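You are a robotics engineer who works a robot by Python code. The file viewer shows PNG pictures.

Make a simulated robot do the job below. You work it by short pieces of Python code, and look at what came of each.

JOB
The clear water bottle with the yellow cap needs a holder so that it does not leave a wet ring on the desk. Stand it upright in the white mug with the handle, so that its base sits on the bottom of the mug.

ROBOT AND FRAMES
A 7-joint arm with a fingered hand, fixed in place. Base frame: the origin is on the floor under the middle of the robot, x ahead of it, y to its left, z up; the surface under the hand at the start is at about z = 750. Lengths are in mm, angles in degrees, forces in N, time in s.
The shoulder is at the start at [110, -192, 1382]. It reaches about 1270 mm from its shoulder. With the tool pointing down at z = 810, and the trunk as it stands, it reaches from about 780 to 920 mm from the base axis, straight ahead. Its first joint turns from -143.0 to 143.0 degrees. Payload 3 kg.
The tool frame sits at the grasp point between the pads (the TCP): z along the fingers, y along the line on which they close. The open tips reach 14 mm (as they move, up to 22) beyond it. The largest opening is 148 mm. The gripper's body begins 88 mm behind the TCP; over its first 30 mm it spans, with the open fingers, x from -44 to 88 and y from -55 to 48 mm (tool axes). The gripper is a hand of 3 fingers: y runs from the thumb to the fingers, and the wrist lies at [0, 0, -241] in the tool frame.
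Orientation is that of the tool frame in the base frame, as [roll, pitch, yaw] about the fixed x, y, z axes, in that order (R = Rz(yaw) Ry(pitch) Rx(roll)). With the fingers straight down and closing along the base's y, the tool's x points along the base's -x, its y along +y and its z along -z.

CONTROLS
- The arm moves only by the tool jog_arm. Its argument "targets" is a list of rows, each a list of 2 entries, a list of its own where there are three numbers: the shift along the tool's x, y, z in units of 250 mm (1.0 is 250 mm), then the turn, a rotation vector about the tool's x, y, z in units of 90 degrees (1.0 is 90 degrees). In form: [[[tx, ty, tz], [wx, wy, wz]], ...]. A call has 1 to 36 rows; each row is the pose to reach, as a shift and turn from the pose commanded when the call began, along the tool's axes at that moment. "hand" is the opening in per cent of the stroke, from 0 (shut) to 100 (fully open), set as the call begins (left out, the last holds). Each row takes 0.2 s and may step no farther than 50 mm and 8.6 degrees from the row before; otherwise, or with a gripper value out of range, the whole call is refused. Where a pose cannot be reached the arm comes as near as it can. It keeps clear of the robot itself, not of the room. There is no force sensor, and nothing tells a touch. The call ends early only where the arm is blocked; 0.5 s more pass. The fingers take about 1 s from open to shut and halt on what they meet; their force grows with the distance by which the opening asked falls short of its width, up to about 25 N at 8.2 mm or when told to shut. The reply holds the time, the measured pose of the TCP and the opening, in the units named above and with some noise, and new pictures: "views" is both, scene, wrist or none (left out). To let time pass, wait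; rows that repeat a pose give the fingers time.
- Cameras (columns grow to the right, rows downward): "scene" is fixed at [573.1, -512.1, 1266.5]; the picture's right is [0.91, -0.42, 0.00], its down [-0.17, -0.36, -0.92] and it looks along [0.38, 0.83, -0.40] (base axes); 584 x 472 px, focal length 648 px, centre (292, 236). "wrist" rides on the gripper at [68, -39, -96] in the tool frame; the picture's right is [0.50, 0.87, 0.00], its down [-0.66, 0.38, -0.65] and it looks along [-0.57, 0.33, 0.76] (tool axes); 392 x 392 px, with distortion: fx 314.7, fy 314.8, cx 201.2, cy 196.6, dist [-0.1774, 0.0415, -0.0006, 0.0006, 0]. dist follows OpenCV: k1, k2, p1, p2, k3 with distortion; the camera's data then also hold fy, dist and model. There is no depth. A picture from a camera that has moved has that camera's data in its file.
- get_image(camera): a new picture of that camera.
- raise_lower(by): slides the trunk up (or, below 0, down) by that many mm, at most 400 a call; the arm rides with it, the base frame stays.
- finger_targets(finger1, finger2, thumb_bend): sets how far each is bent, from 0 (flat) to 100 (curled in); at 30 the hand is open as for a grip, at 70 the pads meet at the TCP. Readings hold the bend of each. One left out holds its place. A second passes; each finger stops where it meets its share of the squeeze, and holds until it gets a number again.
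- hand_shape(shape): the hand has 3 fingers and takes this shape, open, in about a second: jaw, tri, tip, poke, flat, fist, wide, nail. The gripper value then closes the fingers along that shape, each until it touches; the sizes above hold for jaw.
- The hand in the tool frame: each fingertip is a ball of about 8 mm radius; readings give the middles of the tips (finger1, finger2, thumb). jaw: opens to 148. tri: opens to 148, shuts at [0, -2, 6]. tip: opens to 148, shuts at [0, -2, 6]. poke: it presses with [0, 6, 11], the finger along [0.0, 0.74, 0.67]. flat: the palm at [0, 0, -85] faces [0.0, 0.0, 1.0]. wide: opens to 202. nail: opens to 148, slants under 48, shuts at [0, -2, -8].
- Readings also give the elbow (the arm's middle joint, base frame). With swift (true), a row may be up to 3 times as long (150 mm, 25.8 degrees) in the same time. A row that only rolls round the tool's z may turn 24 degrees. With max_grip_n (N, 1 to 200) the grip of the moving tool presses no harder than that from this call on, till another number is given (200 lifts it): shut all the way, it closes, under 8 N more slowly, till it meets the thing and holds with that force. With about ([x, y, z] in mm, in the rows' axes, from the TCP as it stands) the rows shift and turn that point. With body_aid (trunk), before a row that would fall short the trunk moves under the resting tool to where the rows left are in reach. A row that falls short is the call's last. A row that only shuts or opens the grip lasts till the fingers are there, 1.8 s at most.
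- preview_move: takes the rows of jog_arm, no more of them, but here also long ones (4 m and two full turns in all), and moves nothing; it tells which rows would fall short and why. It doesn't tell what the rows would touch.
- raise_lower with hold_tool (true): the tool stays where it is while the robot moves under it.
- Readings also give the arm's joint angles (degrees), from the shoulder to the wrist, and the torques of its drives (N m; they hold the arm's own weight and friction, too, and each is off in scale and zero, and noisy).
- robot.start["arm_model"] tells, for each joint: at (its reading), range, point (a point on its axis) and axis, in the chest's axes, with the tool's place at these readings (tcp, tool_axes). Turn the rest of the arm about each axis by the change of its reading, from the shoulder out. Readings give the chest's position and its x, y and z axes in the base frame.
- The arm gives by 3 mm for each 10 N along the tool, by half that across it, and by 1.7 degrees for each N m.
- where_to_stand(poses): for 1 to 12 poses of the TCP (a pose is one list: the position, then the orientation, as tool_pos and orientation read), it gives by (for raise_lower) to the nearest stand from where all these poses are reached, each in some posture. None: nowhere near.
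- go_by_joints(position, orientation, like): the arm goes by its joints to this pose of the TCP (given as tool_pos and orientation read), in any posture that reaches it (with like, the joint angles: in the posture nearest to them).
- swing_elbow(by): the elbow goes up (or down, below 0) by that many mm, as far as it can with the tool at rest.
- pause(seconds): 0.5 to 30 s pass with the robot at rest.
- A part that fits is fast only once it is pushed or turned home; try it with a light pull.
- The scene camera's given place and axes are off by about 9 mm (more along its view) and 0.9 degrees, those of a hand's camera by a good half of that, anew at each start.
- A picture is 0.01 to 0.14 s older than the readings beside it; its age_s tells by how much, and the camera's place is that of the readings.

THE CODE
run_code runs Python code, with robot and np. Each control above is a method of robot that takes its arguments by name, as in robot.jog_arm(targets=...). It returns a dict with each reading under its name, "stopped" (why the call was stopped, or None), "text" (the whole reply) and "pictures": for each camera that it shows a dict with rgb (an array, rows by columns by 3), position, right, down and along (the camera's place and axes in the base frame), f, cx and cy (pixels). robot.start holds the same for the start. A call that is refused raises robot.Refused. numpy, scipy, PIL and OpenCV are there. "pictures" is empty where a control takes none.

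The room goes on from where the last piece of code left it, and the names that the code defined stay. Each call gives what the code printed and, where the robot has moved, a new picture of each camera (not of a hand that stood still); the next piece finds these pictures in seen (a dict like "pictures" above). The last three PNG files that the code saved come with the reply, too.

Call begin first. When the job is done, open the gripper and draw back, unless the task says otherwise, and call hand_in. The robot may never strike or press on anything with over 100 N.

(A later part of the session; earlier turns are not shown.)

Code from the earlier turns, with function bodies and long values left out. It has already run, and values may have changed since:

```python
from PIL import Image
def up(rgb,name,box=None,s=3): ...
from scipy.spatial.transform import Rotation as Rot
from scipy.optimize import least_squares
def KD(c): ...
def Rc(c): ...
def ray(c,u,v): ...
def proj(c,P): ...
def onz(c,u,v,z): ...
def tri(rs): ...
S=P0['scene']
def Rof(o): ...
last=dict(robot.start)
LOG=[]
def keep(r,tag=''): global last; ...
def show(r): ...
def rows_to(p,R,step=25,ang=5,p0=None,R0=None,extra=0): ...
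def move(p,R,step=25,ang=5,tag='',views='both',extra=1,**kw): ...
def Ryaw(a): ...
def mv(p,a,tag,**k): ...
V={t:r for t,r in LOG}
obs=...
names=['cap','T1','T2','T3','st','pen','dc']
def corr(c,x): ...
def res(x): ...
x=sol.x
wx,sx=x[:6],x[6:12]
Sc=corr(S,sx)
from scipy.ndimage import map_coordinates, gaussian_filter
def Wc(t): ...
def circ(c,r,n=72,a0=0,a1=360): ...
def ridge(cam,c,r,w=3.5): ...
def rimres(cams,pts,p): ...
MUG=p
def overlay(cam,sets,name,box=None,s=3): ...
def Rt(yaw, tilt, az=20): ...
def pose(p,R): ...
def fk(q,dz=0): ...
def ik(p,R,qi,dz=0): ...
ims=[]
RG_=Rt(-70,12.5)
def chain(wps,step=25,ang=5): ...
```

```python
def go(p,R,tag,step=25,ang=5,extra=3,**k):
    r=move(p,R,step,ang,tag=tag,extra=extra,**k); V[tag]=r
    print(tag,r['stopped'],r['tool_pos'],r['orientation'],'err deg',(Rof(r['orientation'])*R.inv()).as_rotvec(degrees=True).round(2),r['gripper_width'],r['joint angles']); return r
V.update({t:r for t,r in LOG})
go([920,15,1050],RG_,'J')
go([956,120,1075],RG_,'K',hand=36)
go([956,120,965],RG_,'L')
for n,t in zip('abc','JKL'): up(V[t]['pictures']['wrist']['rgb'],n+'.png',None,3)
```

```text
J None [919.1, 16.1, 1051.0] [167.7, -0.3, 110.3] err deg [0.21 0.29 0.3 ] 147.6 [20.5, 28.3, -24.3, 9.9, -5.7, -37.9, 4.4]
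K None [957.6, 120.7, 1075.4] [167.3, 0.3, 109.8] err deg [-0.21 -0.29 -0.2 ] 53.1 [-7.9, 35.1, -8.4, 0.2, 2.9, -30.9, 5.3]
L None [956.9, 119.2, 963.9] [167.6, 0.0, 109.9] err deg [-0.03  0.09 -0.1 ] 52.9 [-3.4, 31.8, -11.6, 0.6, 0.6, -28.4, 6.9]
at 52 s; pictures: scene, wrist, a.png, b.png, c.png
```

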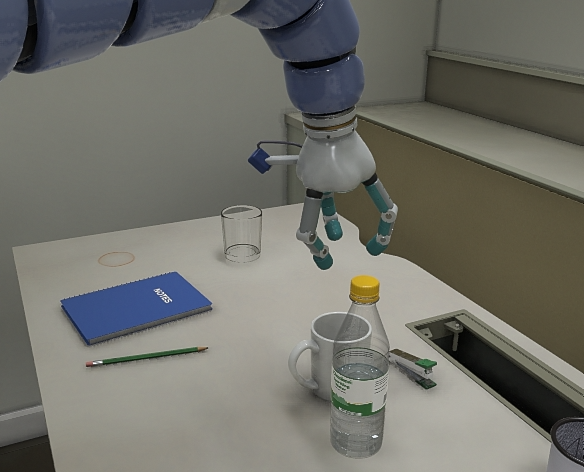

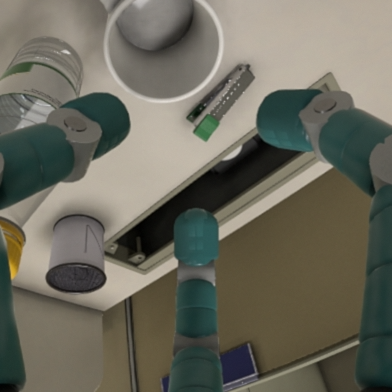

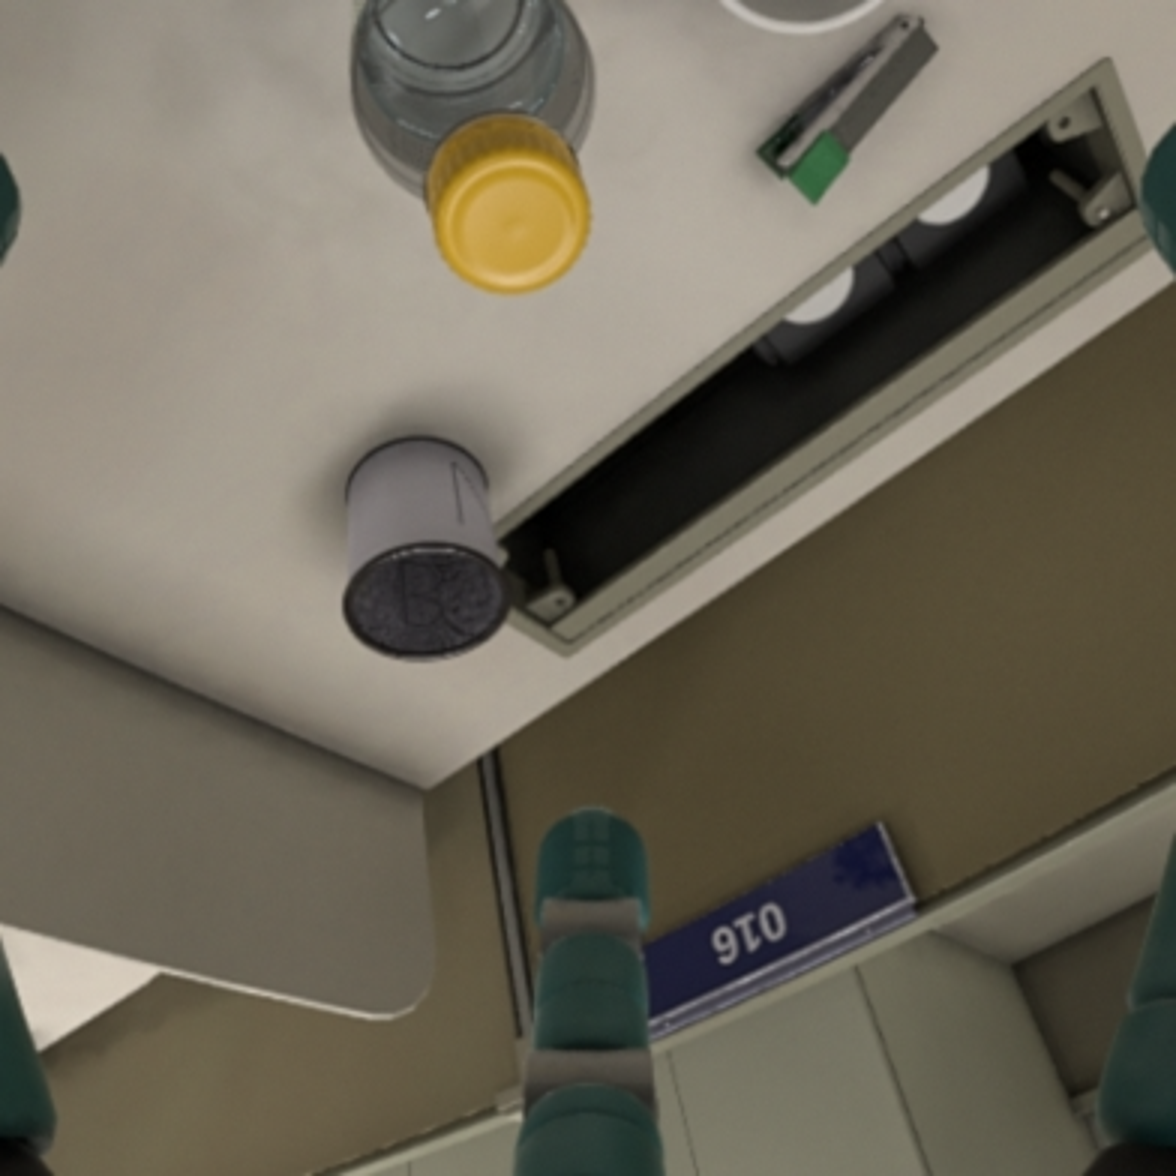

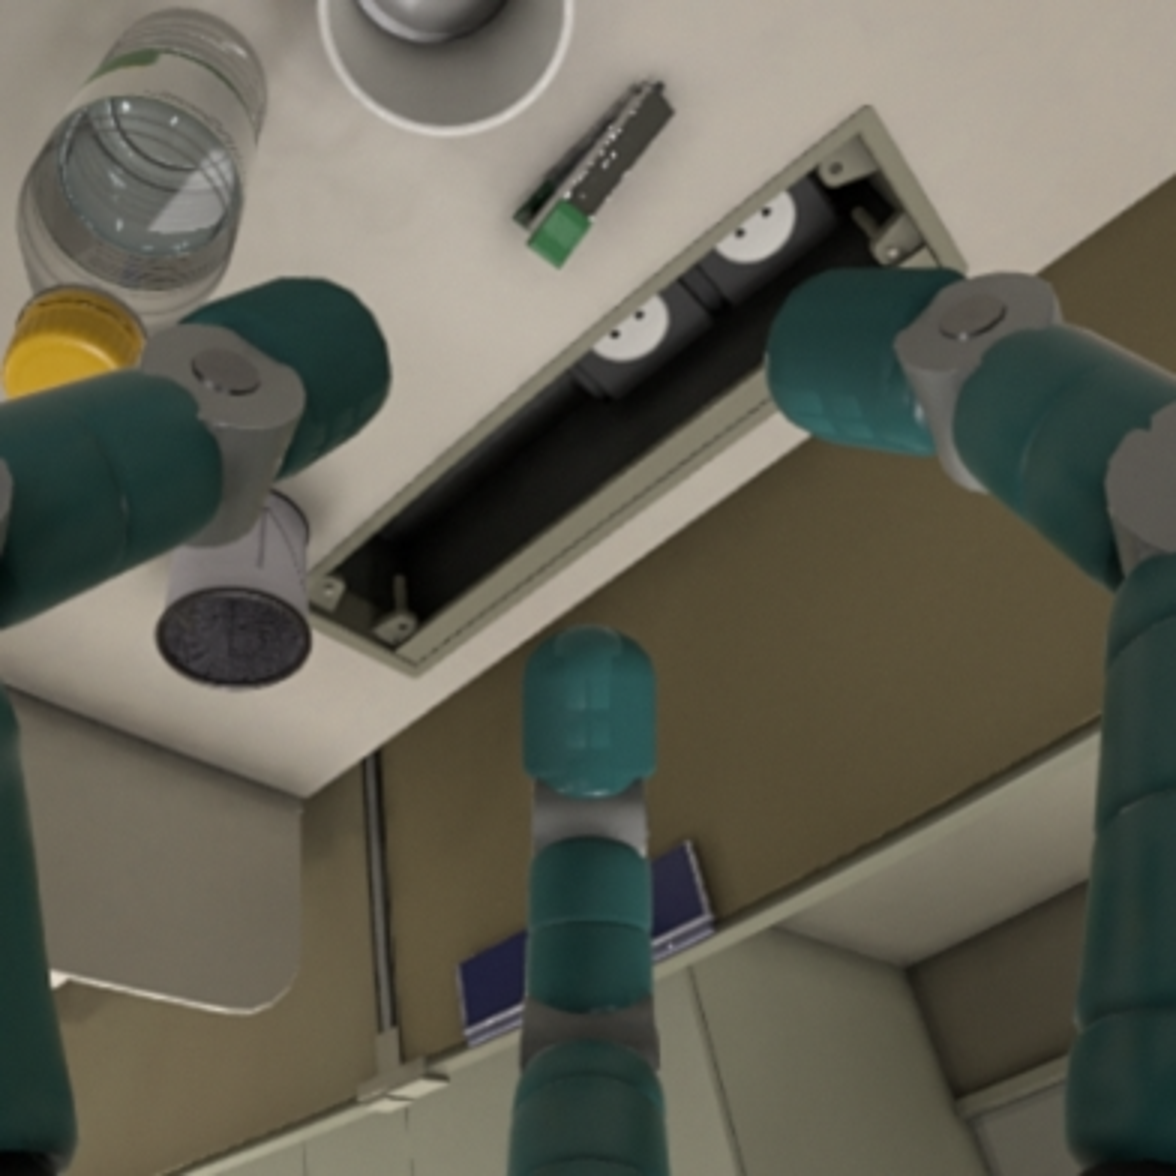

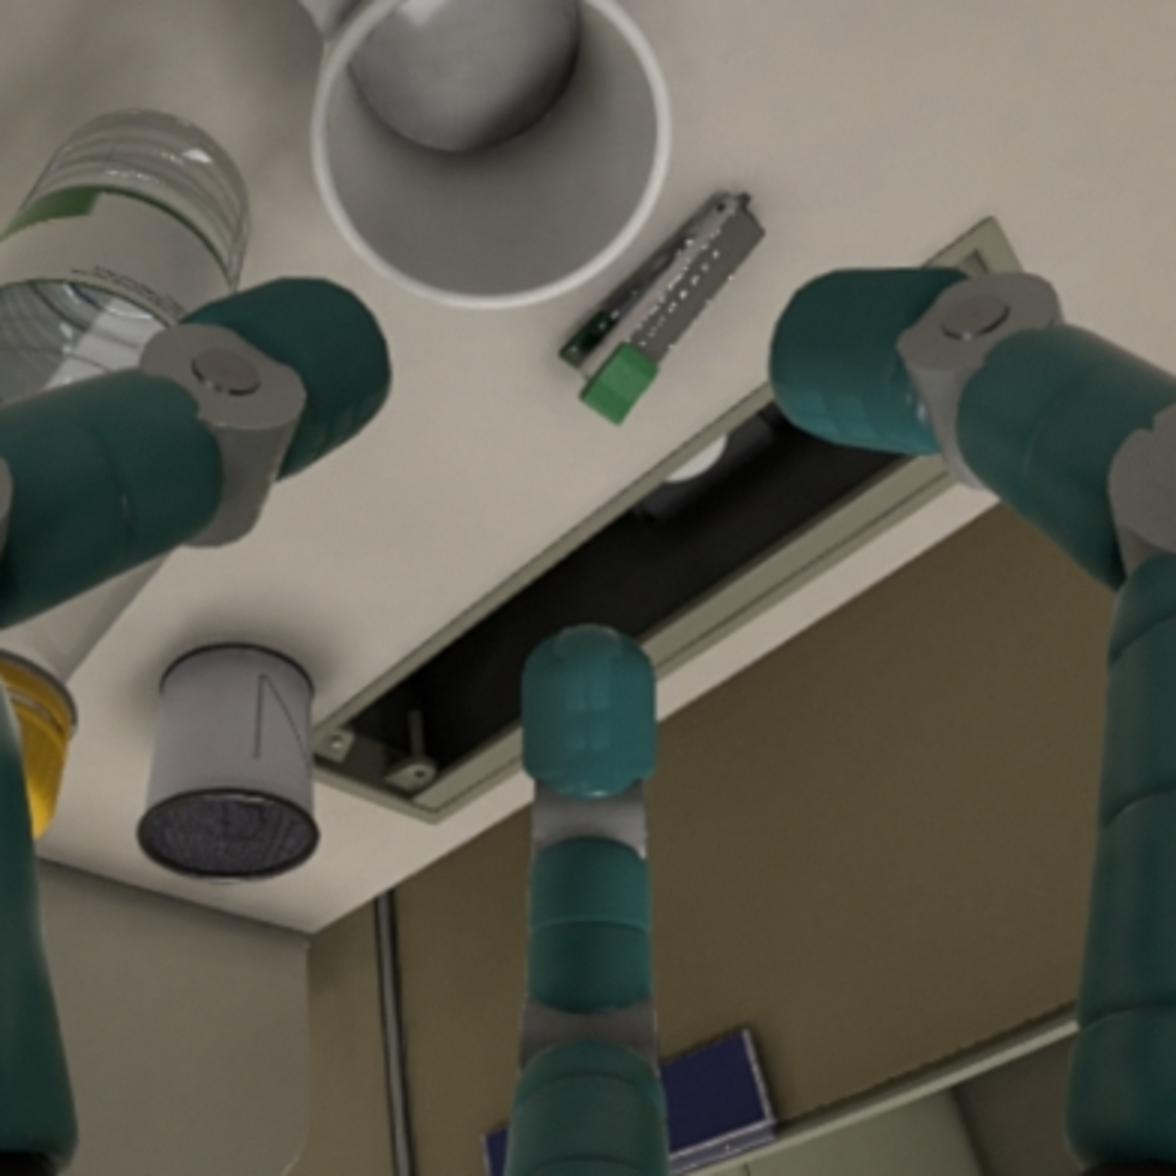

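```python
obs.update({'J':dict(cap=(513,224),T1=(1109,57),T3=(568,658),st=(819,166)),
'K':dict(T1=(867,104),T3=(415,677),st=(559,233)),
'L':dict(T1=(990,215),T3=(434,825),st=(620,383))})
tags=list(obs)
rimt=list('BCDEFGHKL')
RP={t:ridge(Wc(t),MUG[:3],MUG[3],w=4.5) for t in rimt}; RP['S']=ridge(Sc,MUG[:3],MUG[3],w=2)
RN={t:np.array([Rc(V[t]['pictures']['wrist'] if t!='S' else S)@ray(V[t]['pictures']['wrist'] if t!='S' else S,*p)[1] for p in ps]) for t,ps in RP.items()}
def rimr(c,t,m):
    d=RN[t]@Rc(c); q=c['position']+d*((m[2]-c['position'][2])/d[:,2])[:,None]
    return (np.hypot(*(q[:,:2]-m[:2]).T)-m[3])
def res2(y):
    m=y[:4];x=y[4:];out=list(res(x));e=dict(zip(tags,x[33:].reshape(-1,6)))
    for t in rimt: out+=list(rimr(corr(V[t]['pictures']['wrist'],x[:6]+e[t]),t,m)/.8)
    out+=list(rimr(corr(S,x[6:12]),'S',m)/1.5)
    return np.array(out)
y0=np.r_[MUG,x,np.zeros(18)]
sol=least_squares(res2,y0,loss='soft_l1'); y=sol.x; MUG=y[:4]; x=y[4:]
print('mug',MUG.round(2),'w',x[:6].round(2),'s',x[6:12].round(2)); print(dict(zip(names,x[12:33].reshape(-1,3).round(1).tolist()))); print(np.sqrt(np.mean(sol.fun**2)),np.abs(sol.fun).max())
cov=np.linalg.inv(sol.jac.T@sol.jac); print(np.sqrt(np.diag(cov))[:19].round(2))
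wx,sx=x[:6],x[6:12];Sc=corr(S,sx);E=dict(zip(tags,x[33:].reshape(-1,6)));CAP=x[12:15]
# mug floor edge
fl={'L':[(352,65),(400,128),(460,152),(520,130),(578,50)],'D':[(678,228),(735,251),(790,230),(826,170)],'C':[(512,300),(545,331),(585,342),(640,318)],'F':[(680,75),(745,127),(800,108),(845,40)],'K':[(362,5),(430,42),(500,8)]}
def fr(p): return [np.hypot(*(onz(Wc(t),u/3-.5,v/3-.5,p[0])[:2]-MUG[:2]))-p[1] for t,ps in fl.items() for u,v in ps]
s=least_squares(fr,[755,32]);print('floor z,r',s.x,s.fun.round(1))
```

```text
mug [957.3  120.68 846.46  37.91] w [ 3.06  4.66  5.26  0.54 -0.19 -0.54] s [10.1  -7.11 -4.14 -1.23 -0.74  0.19]
{'cap': [922.0, 15.7, 966.1], 'T1': [1136.4, 222.1, 752.0], 'T2': [1254.5, 221.7, 753.6], 'T3': [1255.6, -212.7, 752.7], 'st': [1070.3, 81.6, 782.1], 'pen': [826.8, 284.9, 754.7], 'dc': [1300.4, 837.1, 743.2]}
0.4150881482047825 5.00003057880094
[0.44 0.42 2.75 0.14 0.51 1.58 1.7  0.1  0.13 0.14 3.05 3.2  3.97 0.17
 0.22 0.23 0.3  0.31 2.45]
floor z,r [759.91069313  32.79506027] [ 0.2 -0.9  0.7 -1.1  0.9  1.4  0.5 -0.5  1.4 -0.7 -1.1  0.3  1.2 -1.9
 -0.  -1.5  0.7  0.1  0.3  0.1]
at 52 s; pictures: none, as the robot has not moved
```

```python
def avg(n=4):
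    global last
    rs=[robot.pause(seconds=0.5) for _ in range(n)]
    p=np.mean([r['tool_pos'] for r in rs],0);R=Rot.concatenate([Rof(r['orientation']) for r in rs]).mean()
    last=dict(rs[-1]); last['tool_pos']=p.tolist(); last['orientation']=R.as_euler('xyz',degrees=True).tolist()
    print('avg',p.round(2),(R*RG_.inv()).as_rotvec(degrees=True).round(2),np.mean([r['fingertips'] for r in rs],0).round(1).tolist(),np.mean([r['gripper_width'] for r in rs]).round(1),np.mean([r['joint torques'] for r in rs],0).round(2))
    return p,R
go([950,115,1020],RG_,'M',views='none')
go([921,15.4,1020],RG_,'N')
avg()
go([921,15.4,985],RG_,'O',step=12)
avg()
def bottle_sets(c,ax=np.array([0,0,1.])):
    R=Rot.align_vectors([ax],[[0,0,1]])[0]
    return [(np.array(c)+R.apply(circ([0,0,-d],r,48)),col) for d,r,col in [(0,15,(0,0,255)),(18,15.5,(0,0,255)),(103,31.5,(255,0,255)),(210,31.5,(255,0,255))]]
def look(r,extra=[],box=(280,190,460,470)):
    tips=np.array(r['tool_pos'])+Rof(r['orientation']).apply(r['fingertips'])
    sets=[(tips,(255,0,0))]+extra
    overlay(corr(r['pictures']['scene'],sx),sets,'a.png',box,4)
    overlay(corr(r['pictures']['wrist'],wx),sets,'b.png')
look(V['O'],bottle_sets(CAP))
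```

```text
M None [948.4, 114.1, 1021.3] [167.3, -0.3, 110.3] err deg [ 0.35 -0.08  0.3 ] 52.9 [2.4, 32.2, -15.2, 2.6, 1.7, -31.0, 8.4]
N None [920.3, 15.7, 1020.8] [167.5, 0.1, 109.7] err deg [-0.09 -0.03 -0.3 ] 52.9 [21.5, 26.9, -25.5, 9.9, -9.9, -36.9, 4.0]
avg [ 920.     15.82 1020.45] [-0.13  0.06 -0.2 ] [[30.3, 16.2, 6.5], [-28.9, 17.7, 5.5], [-0.2, -34.4, 6.4]] 52.9 [-1.35 18.34 -3.61  4.69  0.22  0.34 -0.06]
O None [921.3, 15.9, 985.1] [167.5, 0.2, 109.7] err deg [-0.19 -0.07 -0.3 ] 52.9 [27.2, 28.6, -28.3, 6.2, -5.8, -33.4, 7.5]
avg [921.02  14.85 984.58] [ 0.01 -0.1   0.1 ] [[30.3, 16.2, 6.5], [-28.9, 17.7, 5.5], [-0.2, -34.4, 6.4]] 52.9 [-1.51 16.89 -2.67  5.    0.26  0.3  -0.08]
at 60 s; pictures: scene, wrist, a.png, b.png
```

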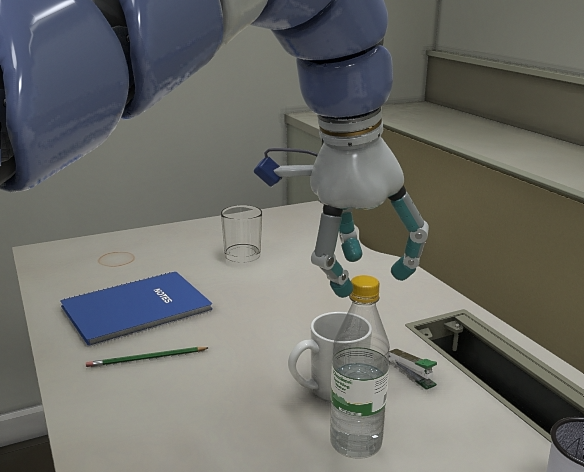

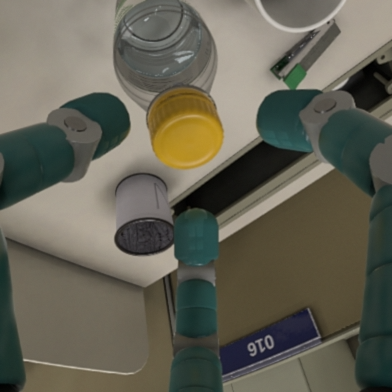

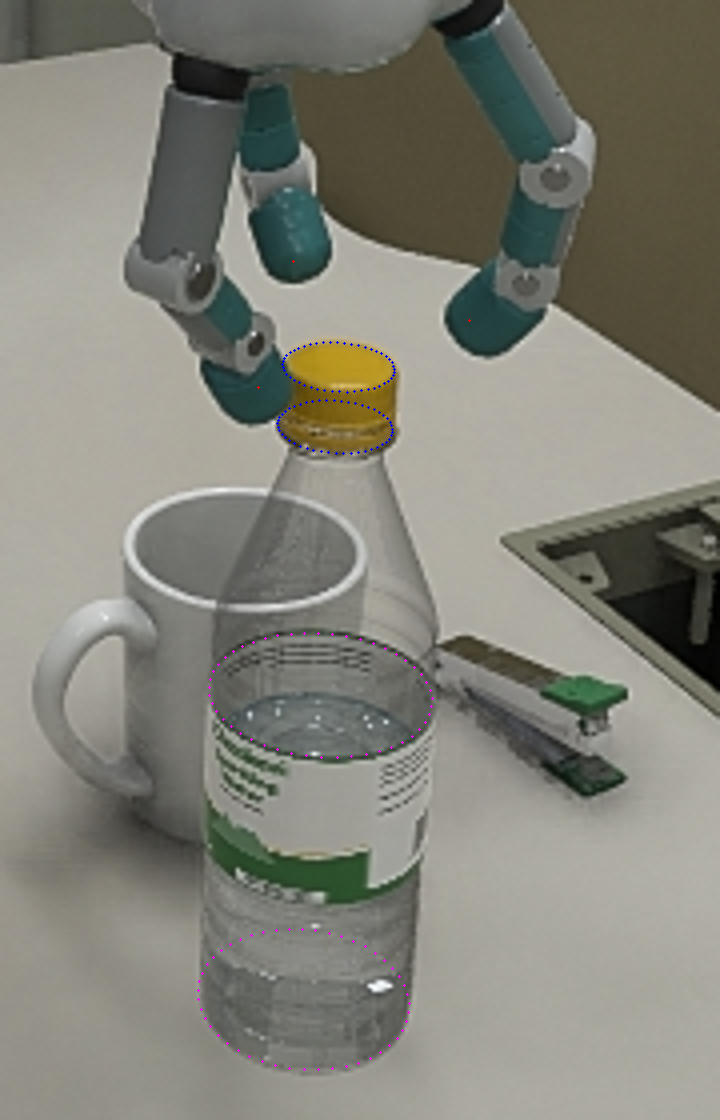

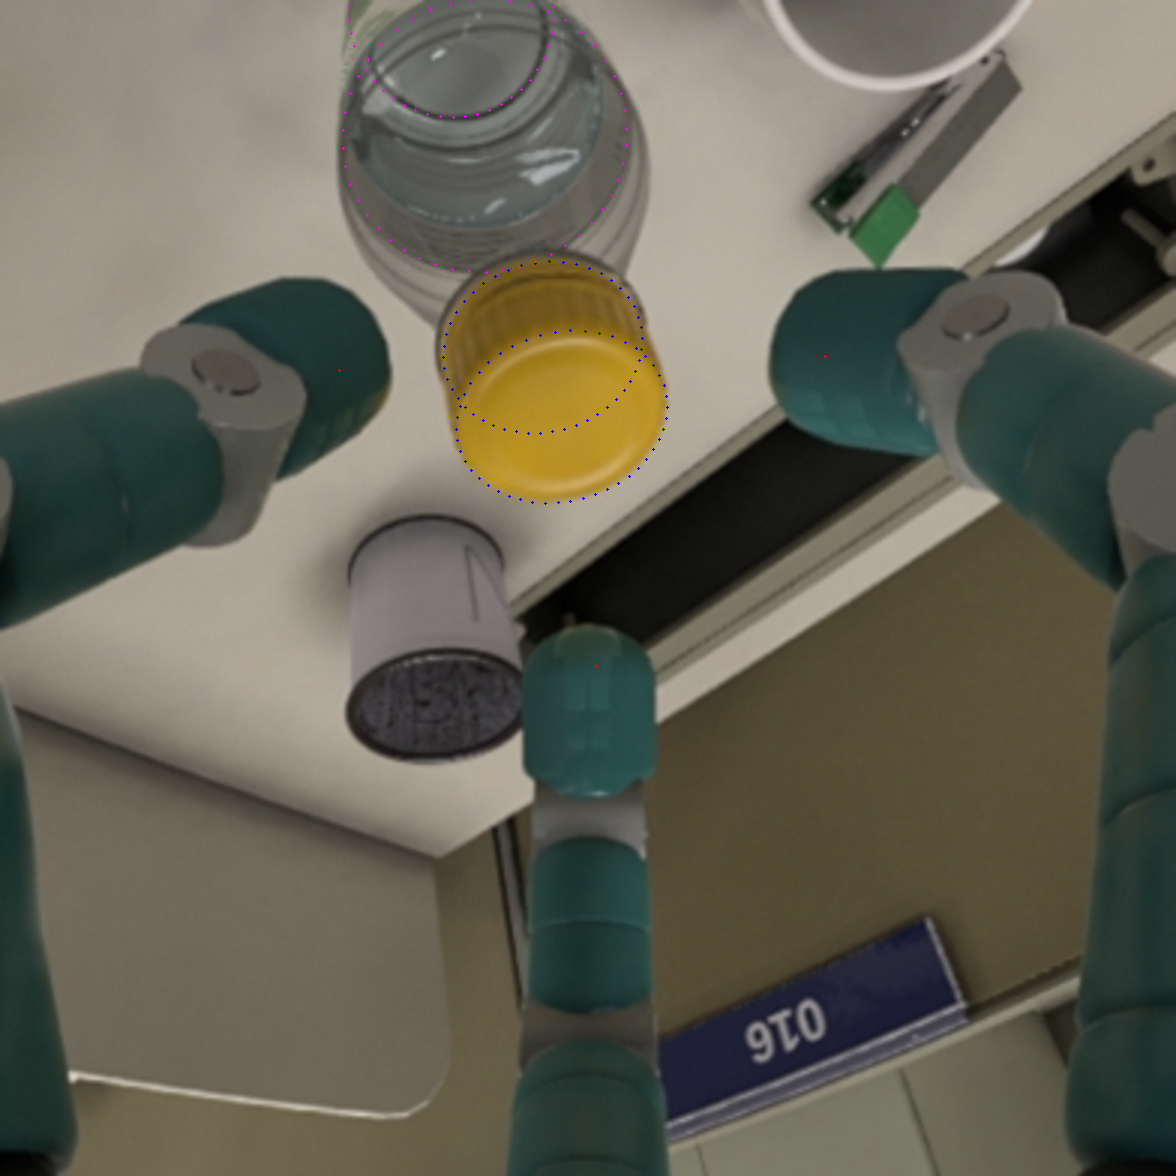

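```python
print(last['elbow'])
go([921,15.4,961.5],RG_,'P',step=8)
avg(); print(last['elbow'])
look(V['P'],bottle_sets(CAP))
```

```text
[628.0, -124.5, 1237.0]
P None [921.4, 16.3, 961.7] [167.4, 0.0, 110.1] err deg [ 0.03 -0.09  0.1 ] 52.9 [27.8, 28.2, -28.6, 5.7, -6.6, -32.4, 7.2]
avg [921.42  16.2  961.92] [ 0.03 -0.09  0.1 ] [[30.3, 16.2, 6.5], [-28.9, 17.7, 5.5], [-0.2, -34.4, 6.4]] 52.9 [-1.27 16.88 -3.02  4.86  0.23  0.36 -0.09]
[625.4, -124.3, 1221.1]
at 64 s; pictures: scene, wrist, a.png, b.png
```

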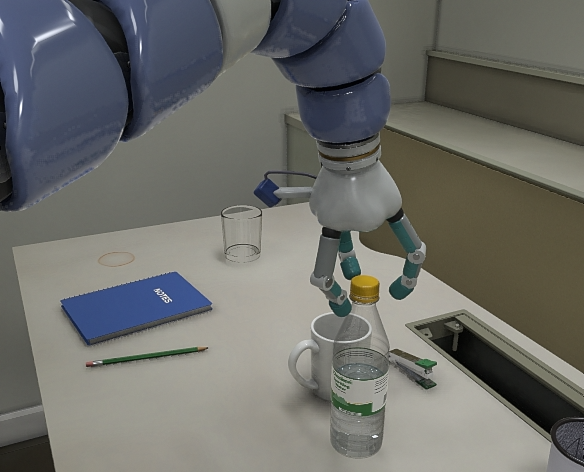

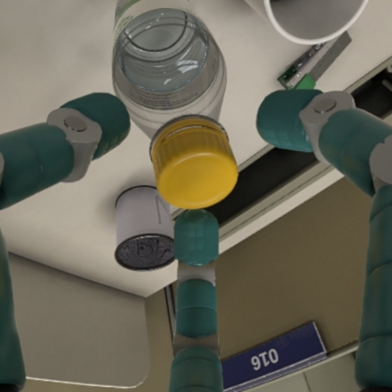

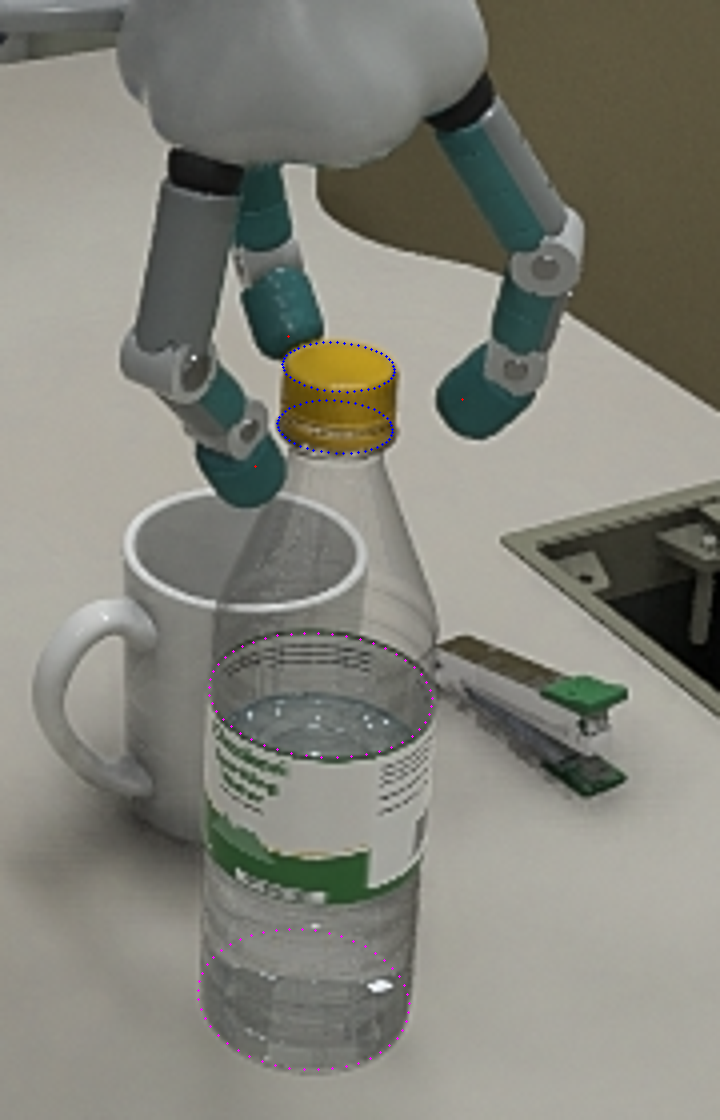

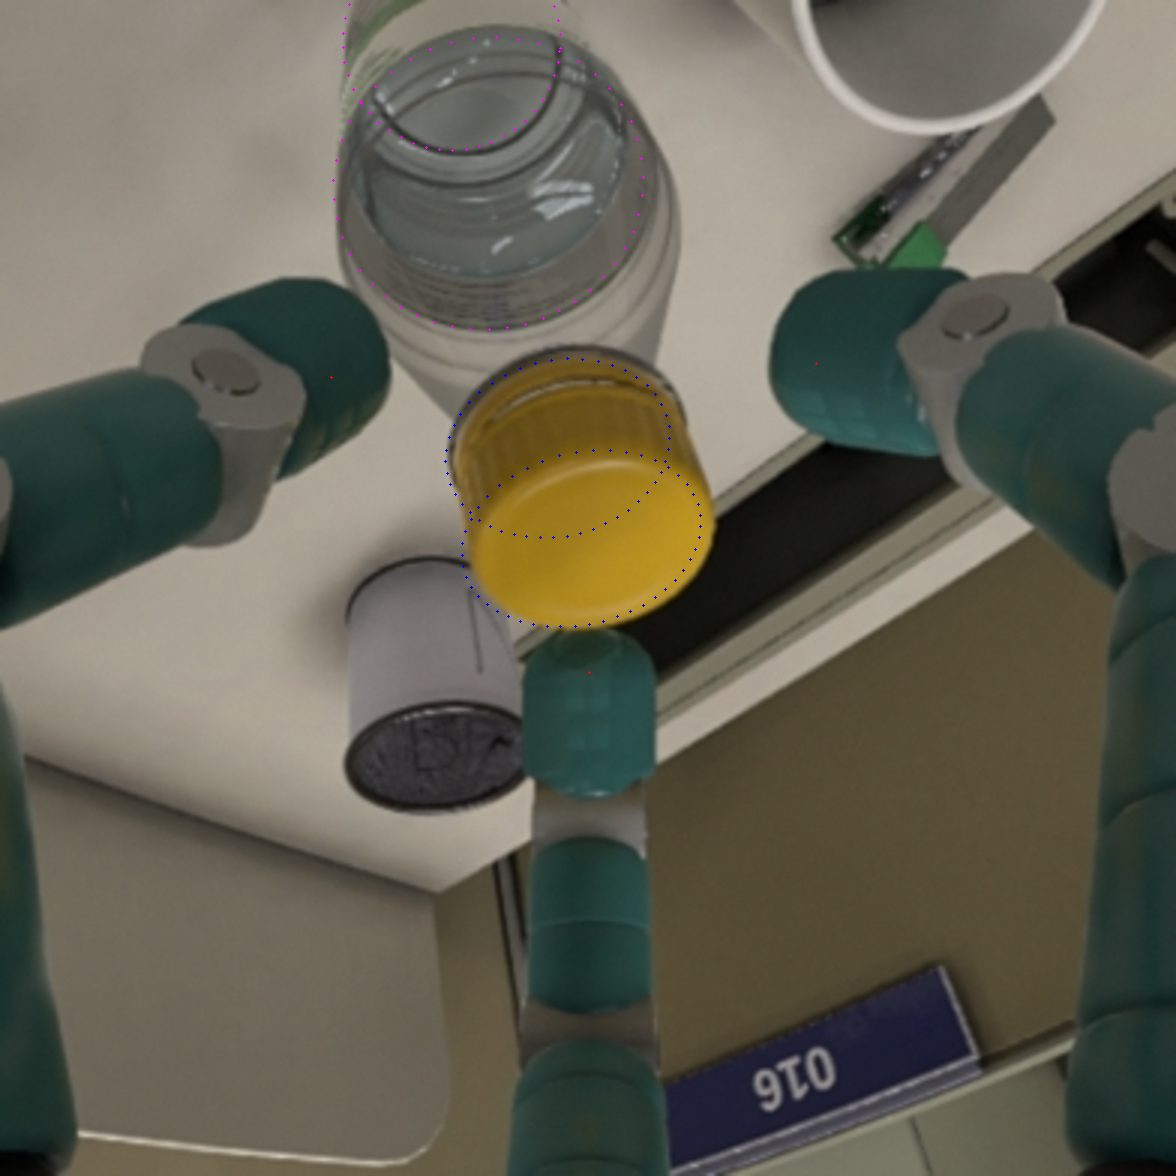

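```python
Z=[[0,0,0],[0,0,0]]
r=keep(robot.jog_arm(targets=[Z]*2,hand=25,views='both'),'Q');V['Q']=r;show(r)
r=keep(robot.jog_arm(targets=[Z]*6,hand=0,max_grip_n=20,views='both'),'R');V['R']=r;show(r)
look(r,bottle_sets(CAP))
```

```text
stopped None
clock 64.8
tool_pos [921.4, 16.2, 961.9]
orientation [167.4, 0.0, 110.1]
gripper_width 37.4
bend [59.0, 60.0, 60.0]
fingertips [[23.7, 13.8, 6.1], [-22.8, 14.2, 5.8], [-0.1, -26.2, 6.3]]
joint angles [27.8, 28.2, -28.6, 5.7, -6.6, -32.4, 7.2]
joint torques [-0.95, 17.4, -3.41, 5.05, 0.19, 0.38, -0.09]
trunk travel left (down, up) [-524.0, 366.0]
stopped None
clock 67.2
tool_pos [922.5, 15.9, 961.4]
orientation [167.4, 0.0, 110.1]
gripper_width 27.5
bend [64.0, 64.0, 63.0]
fingertips [[17.0, 9.0, 5.2], [-17.8, 9.6, 4.8], [0.2, -19.1, 3.8]]
joint angles [27.7, 28.2, -28.6, 5.7, -6.6, -32.4, 7.2]
joint torques [-1.37, 20.82, -3.17, 9.39, 0.28, 1.24, -0.12]
trunk travel left (down, up) [-524.0, 366.0]
at 67 s; pictures: scene, wrist, a.png, b.png
```

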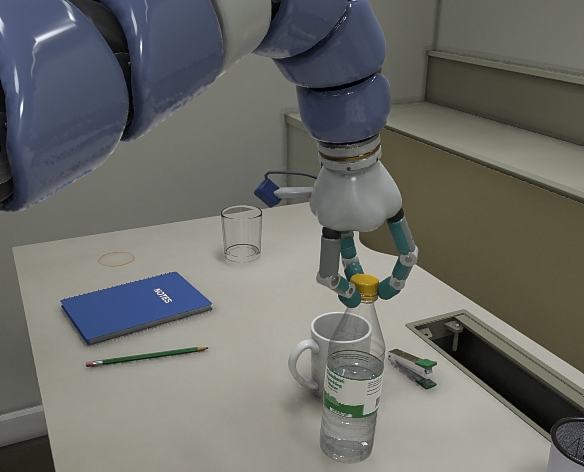

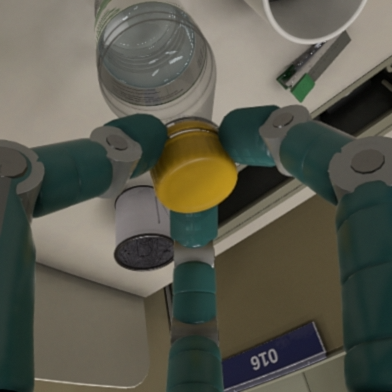

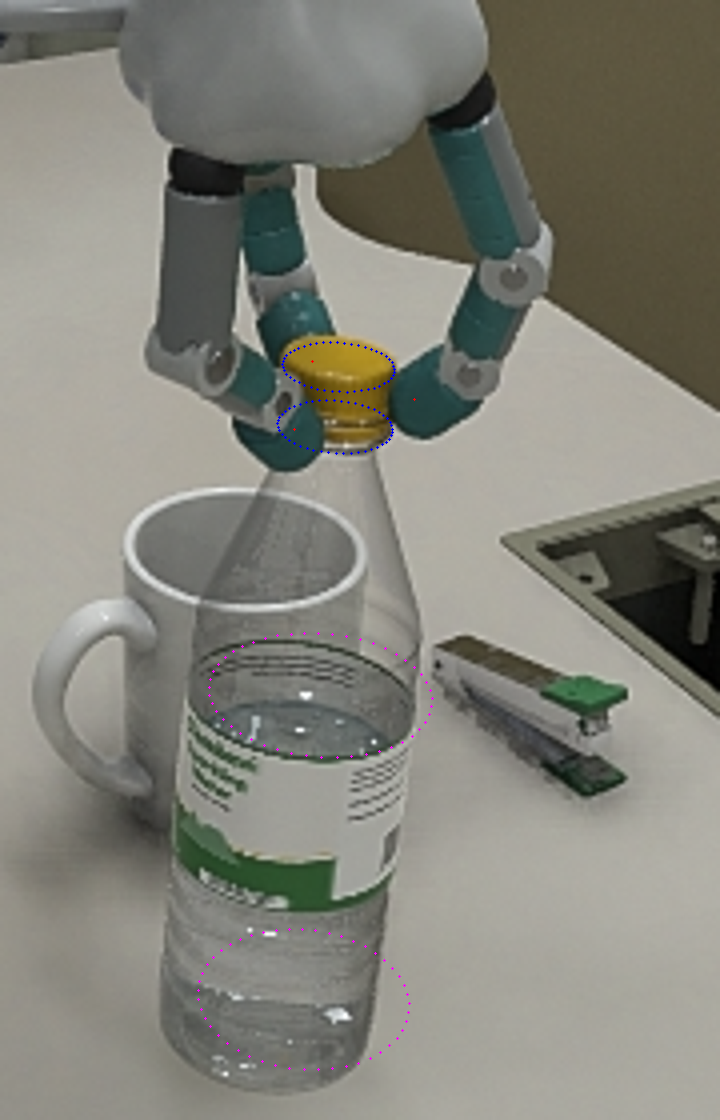

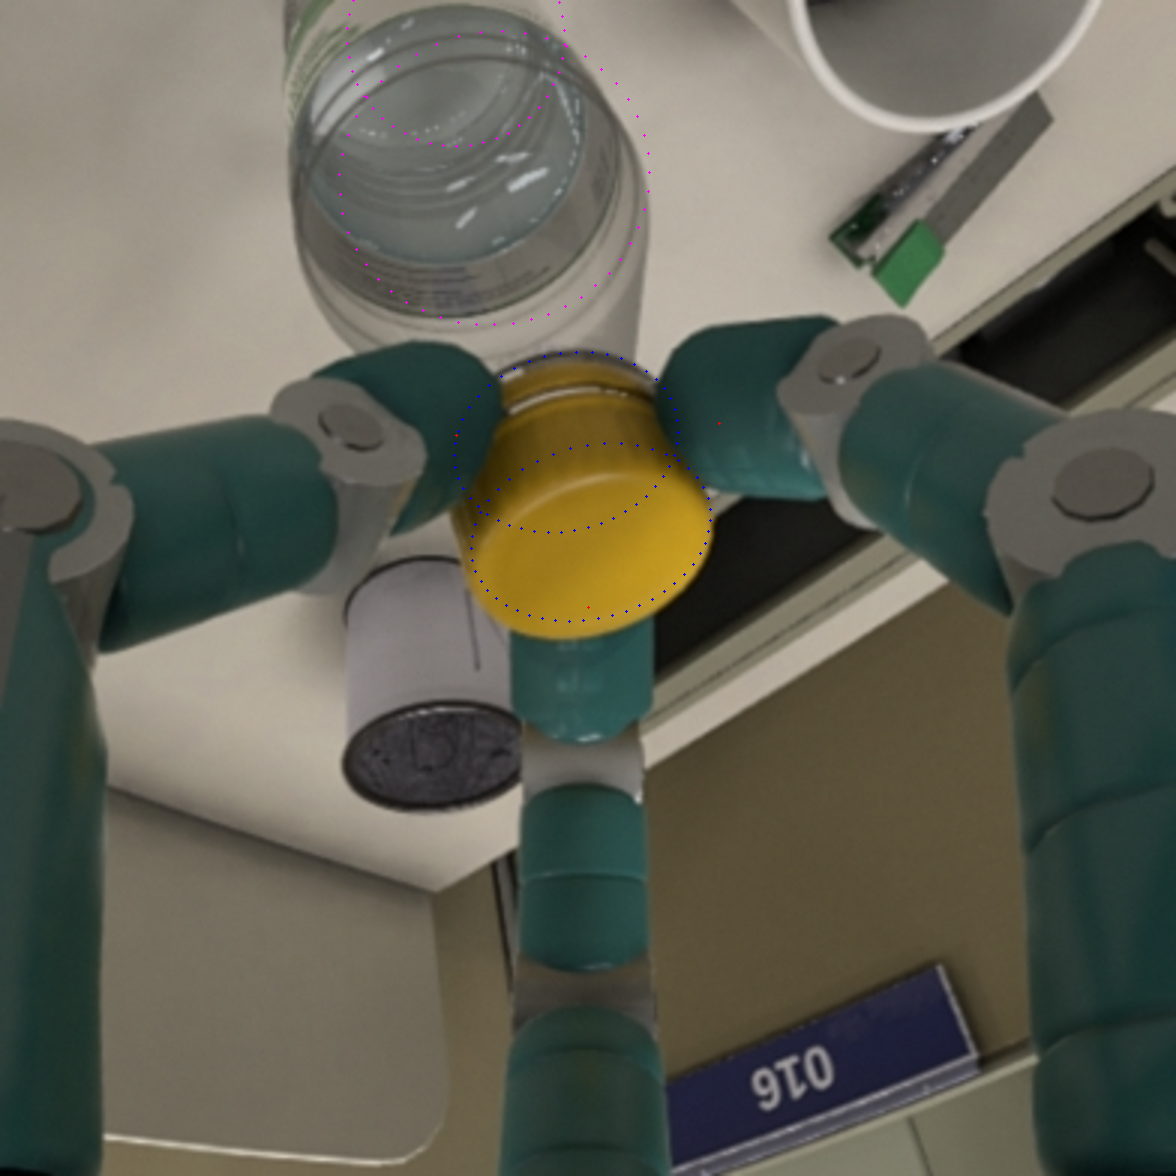

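```python
r=go([921.4,16.2,975],RG_,'S1',step=5,extra=2);show(r)
robot.pause(seconds=3)
r=keep(robot.jog_arm(targets=[Z],views='both'),'S2');V['S2']=r;show(r)
Image.fromarray(np.hstack([overlay(V[t]['pictures']['scene'],[],None,(300,240,420,472),4) for t in ['R','S1','S2']])).save('a.png')
Image.fromarray(np.hstack([overlay(V[t]['pictures']['wrist'],[],None,(80,0,250,230),3) for t in ['R','S1','S2']])).save('b.png')
```

```text
S1 None [921.9, 16.8, 974.6] [167.3, 0.0, 110.1] err deg [ 0.07 -0.19  0.1 ] 27.6 [27.8, 28.3, -28.7, 6.1, -6.4, -33.0, 7.2]
stopped None
clock 69.1
tool_pos [921.9, 16.8, 974.6]
orientation [167.3, 0.0, 110.1]
gripper_width 27.6
bend [64.0, 64.0, 63.0]
fingertips [[17.6, 9.4, 4.9], [-17.8, 9.6, 4.8], [0.8, -17.9, 3.6]]
joint angles [27.8, 28.3, -28.7, 6.1, -6.4, -33.0, 7.2]
joint torques [-1.05, 21.13, -3.15, 9.53, 0.14, 1.16, -0.05]
trunk travel left (down, up) [-524.0, 366.0]
stopped None
clock 72.4
tool_pos [921.8, 16.7, 974.6]
orientation [167.4, 0.0, 110.1]
gripper_width 27.6
bend [64.0, 64.0, 63.0]
fingertips [[17.6, 9.4, 4.9], [-16.8, 11.3, 4.7], [0.8, -17.9, 3.6]]
joint angles [27.8, 28.3, -28.7, 6.1, -6.4, -33.0, 7.2]
joint torques [-1.24, 21.57, -3.09, 9.49, 0.2, 1.22, -0.04]
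trunk travel left (down, up) [-524.0, 366.0]
at 72 s; pictures: scene, wrist, a.png, b.png
```

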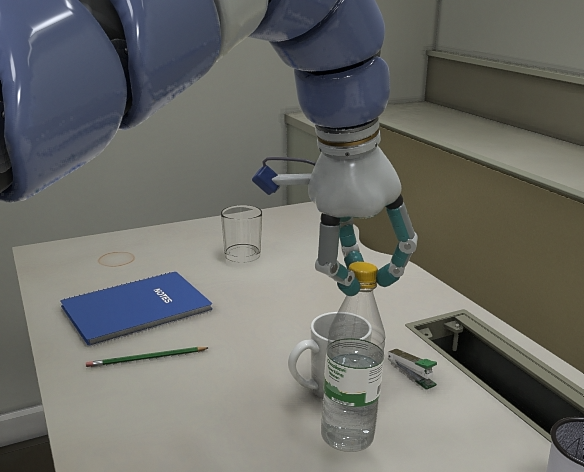

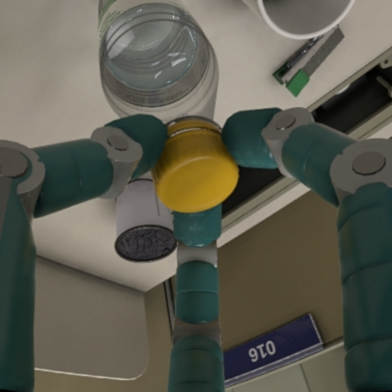

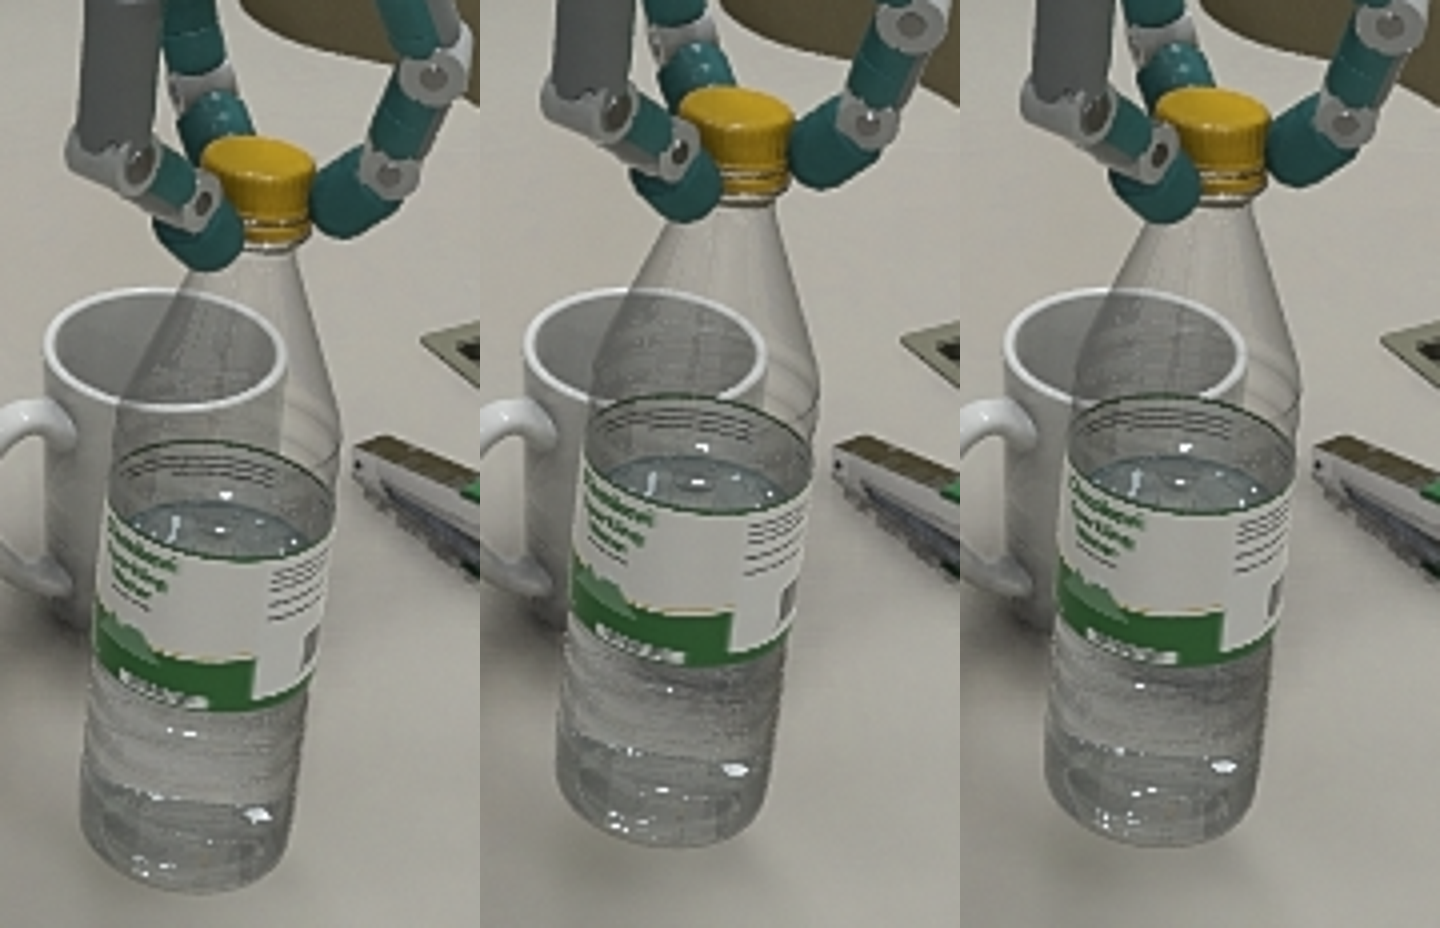

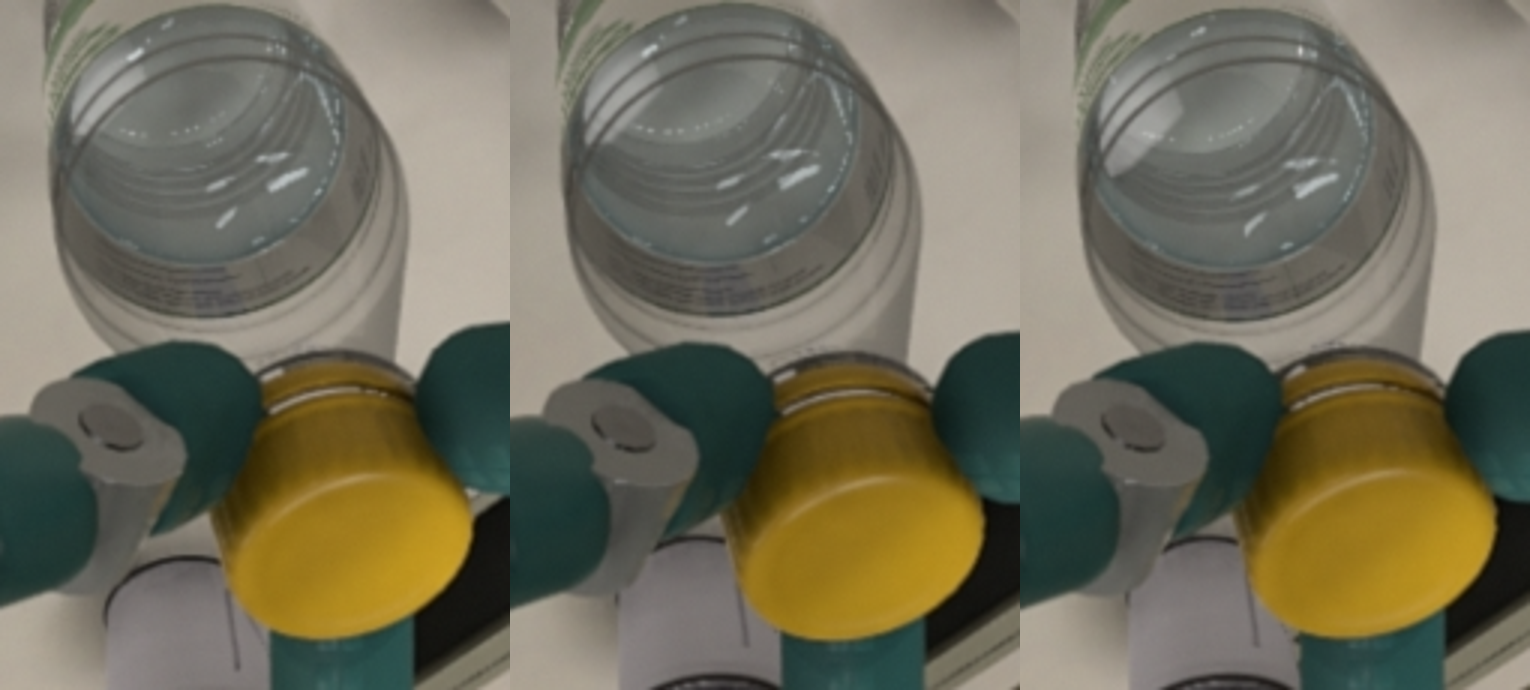

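```python
def axR(b): return Rot.from_rotvec([b[3],b[4],0],degrees=True)
def bpts(b,P): return b[:3]+axR(b).apply(P)
def sample(g,q): return map_coordinates(g,[q[:,1],q[:,0]],order=1,mode='nearest')
DL,RB=103,31.5
def feats(b,cam,kind):
    # list of (3D points in bottle frame, tangent step points, mode)
    F=[]
    def ring(d,r,sel,mode):
        a=np.radians(np.arange(0,360,5)); e=np.c_[np.cos(a),np.sin(a),0*a]
        v=axR(b).inv().apply(cam['position']-bpts(b,[0,0,-d])); v=v[:2]/np.linalg.norm(v[:2]); k=e[:,:2]@v
        m=sel(k); P=e[m]*r+[0,0,-d]; T=np.c_[-e[m,1],e[m,0],0*a[m]]
        F.append((P,T,np.array([0,0,-d]),mode))
    def sil(ds,r,mode):
        v=axR(b).inv().apply(cam['position']-b[:3]); L=np.linalg.norm(v[:2]); a0=np.arctan2(v[1],v[0])
        for s in (1,-1):
            a=a0+s*np.arccos(r/L); P=np.array([[r*np.cos(a),r*np.sin(a),-d] for d in ds])
            F.append((P,np.tile([0,0,1.],(len(P),1)),np.array([0,0,-np.mean(ds)]),mode))
    if kind=='scene':
        ring(DL,RB,lambda k:np.abs(k)>.3,'dark'); sil(np.arange(160,203,3),RB,'out'); ring(1,15,lambda k:k<-.2,'yel')
    else:
        ring(DL,RB,lambda k:k<-.1,'out'); ring(DL,RB,lambda k:k>.3,'in'); ring(1,15,lambda k:k<.1,'yel')
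    return F
def fitb(r,b0,ws=(6,4,2.5,2),use=('scene','wrist'),verbose=True):
    b=np.array(b0,float)
    cams={'scene':corr(r['pictures']['scene'],sx),'wrist':corr(r['pictures']['wrist'],wx)}
    for w in ws:
        M=[]
        for kind in use:
            cam=cams[kind]; im=cam['rgb'].astype(float); g=gaussian_filter(im.mean(2),.6); yl=gaussian_filter((im[...,0]-im[...,2])/(im.sum(2)+20)*300,.6)
            for P,T,C,mode in feats(b,cam,kind):
                p=proj(cam,bpts(b,P)); t=proj(cam,bpts(b,P+T))-p; n=np.c_[t[:,1],-t[:,0]]; n/=np.linalg.norm(n,axis=1)[:,None]
                c=proj(cam,bpts(b,C))[0]; n*=np.sign(((p-c)*n).sum(1))[:,None]
                ts=np.arange(-w,w+.01,.1); keepi=[];Q=[]
                for i in range(len(P)):
                    q=p[i]+ts[:,None]*n[i]
                    if q.min()<2 or q[:,1].max()>g.shape[0]-2: continue
                    if mode=='dark': v=.5*(sample(g,q+1.5*n[i])+sample(g,q-1.5*n[i]))-sample(g,q)
                    elif mode in('out','in'): v=sample(g,q+.7*n[i])-sample(g,q-.7*n[i])
                    else: v=sample(yl,q-.7*n[i])-sample(yl,q+.7*n[i])
                    j=v.argmax()
                    if 0<j<len(ts)-1 and v[j]>4: keepi.append(i);Q.append(q[j])
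                if keepi: M.append((cam,P[keepi],n[keepi],np.array(Q),kind,mode))
        f=lambda b:np.concatenate([((proj(c,bpts(b,P))-Q)*n).sum(1) for c,P,n,Q,_,_ in M])
        s=least_squares(f,b,loss='cauchy',f_scale=.6); b=s.x
    if verbose: print('fit',b.round(2),'base',bpts(b,[0,0,-215]).round(1),'med',np.median(np.abs(s.fun)).round(2),[(k[0],m,len(P),round(float(np.median(((proj(c,bpts(b,P))-Q)*n).sum(1))),1)) for c,P,n,Q,k,m in M])
    return b
def bsets(b): return bottle_sets(b[:3],axR(b).apply([0,0,1]))
for t in ['O','P','Q']: bP=fitb(V[t],np.r_[CAP,0,0])
b0=np.r_[CAP+[0,0,1.5],-1.5,4]
for t in ['R','S1','S2']:
    b=fitb(V[t],b0+np.r_[np.array(V[t]['tool_pos'])-V['R']['tool_pos'],0,0])
look(V['S2'],bsets(b))
```

```text
fit [ 9.2206e+02  1.5530e+01  9.6656e+02 -1.4000e-01 -6.0000e-02] base [922.3  15.  751.6] med 0.32 [('s', 'dark', 60, -0.4), ('s', 'out', 15, -0.0), ('s', 'out', 10, -0.3), ('s', 'yel', 32, -0.4), ('w', 'out', 22, -0.3), ('w', 'in', 7, -1.1), ('w', 'yel', 39, 0.1)]
fit [ 9.2362e+02  1.6230e+01  9.6642e+02 -2.4000e-01  3.8000e-01] base [922.2  15.3 751.4] med 0.3 [('s', 'dark', 58, -0.4), ('s', 'out', 15, -0.1), ('s', 'out', 10, -0.2), ('s', 'yel', 32, -0.1), ('w', 'out', 27, -0.2), ('w', 'in', 7, -0.6), ('w', 'yel', 27, -0.2)]
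fit [ 9.228e+02  1.677e+01  9.669e+02 -6.400e-01  3.000e-01] base [921.7  14.4 751.9] med 0.33 [('s', 'dark', 60, -0.3), ('s', 'out', 15, -0.1), ('s', 'out', 10, -0.1), ('s', 'yel', 32, 0.1), ('w', 'out', 25, -0.2), ('w', 'in', 13, -0.6), ('w', 'yel', 25, -0.2)]
fit [925.8   14.08 968.42  -1.21   5.91] base [903.7   9.5 754.6] med 0.4 [('s', 'dark', 55, -0.1), ('s', 'out', 15, 0.1), ('s', 'out', 11, 0.2), ('s', 'yel', 22, -0.3), ('w', 'out', 29, 0.0), ('w', 'in', 7, 0.8), ('w', 'yel', 38, -0.2)]
fit [921.3   16.31 983.79  -1.56   4.93] base [902.8  10.5 769.7] med 0.4 [('s', 'dark', 58, -0.3), ('s', 'out', 15, -0.3), ('s', 'out', 6, 0.1), ('s', 'yel', 31, -0.4), ('w', 'out', 31, 0.6), ('w', 'in', 2, -1.2), ('w', 'yel', 38, -0.2)]
fit [921.22  16.47 983.35  -1.61   4.06] base [906.   10.4 769. ] med 0.33 [('s', 'dark', 58, -0.2), ('s', 'out', 15, -0.1), ('s', 'out', 8, 0.4), ('s', 'yel', 31, -0.2), ('w', 'out', 28, 0.2), ('w', 'in', 6, -1.5), ('w', 'yel', 38, -0.3)]
at 72 s; pictures: a.png, b.png
```

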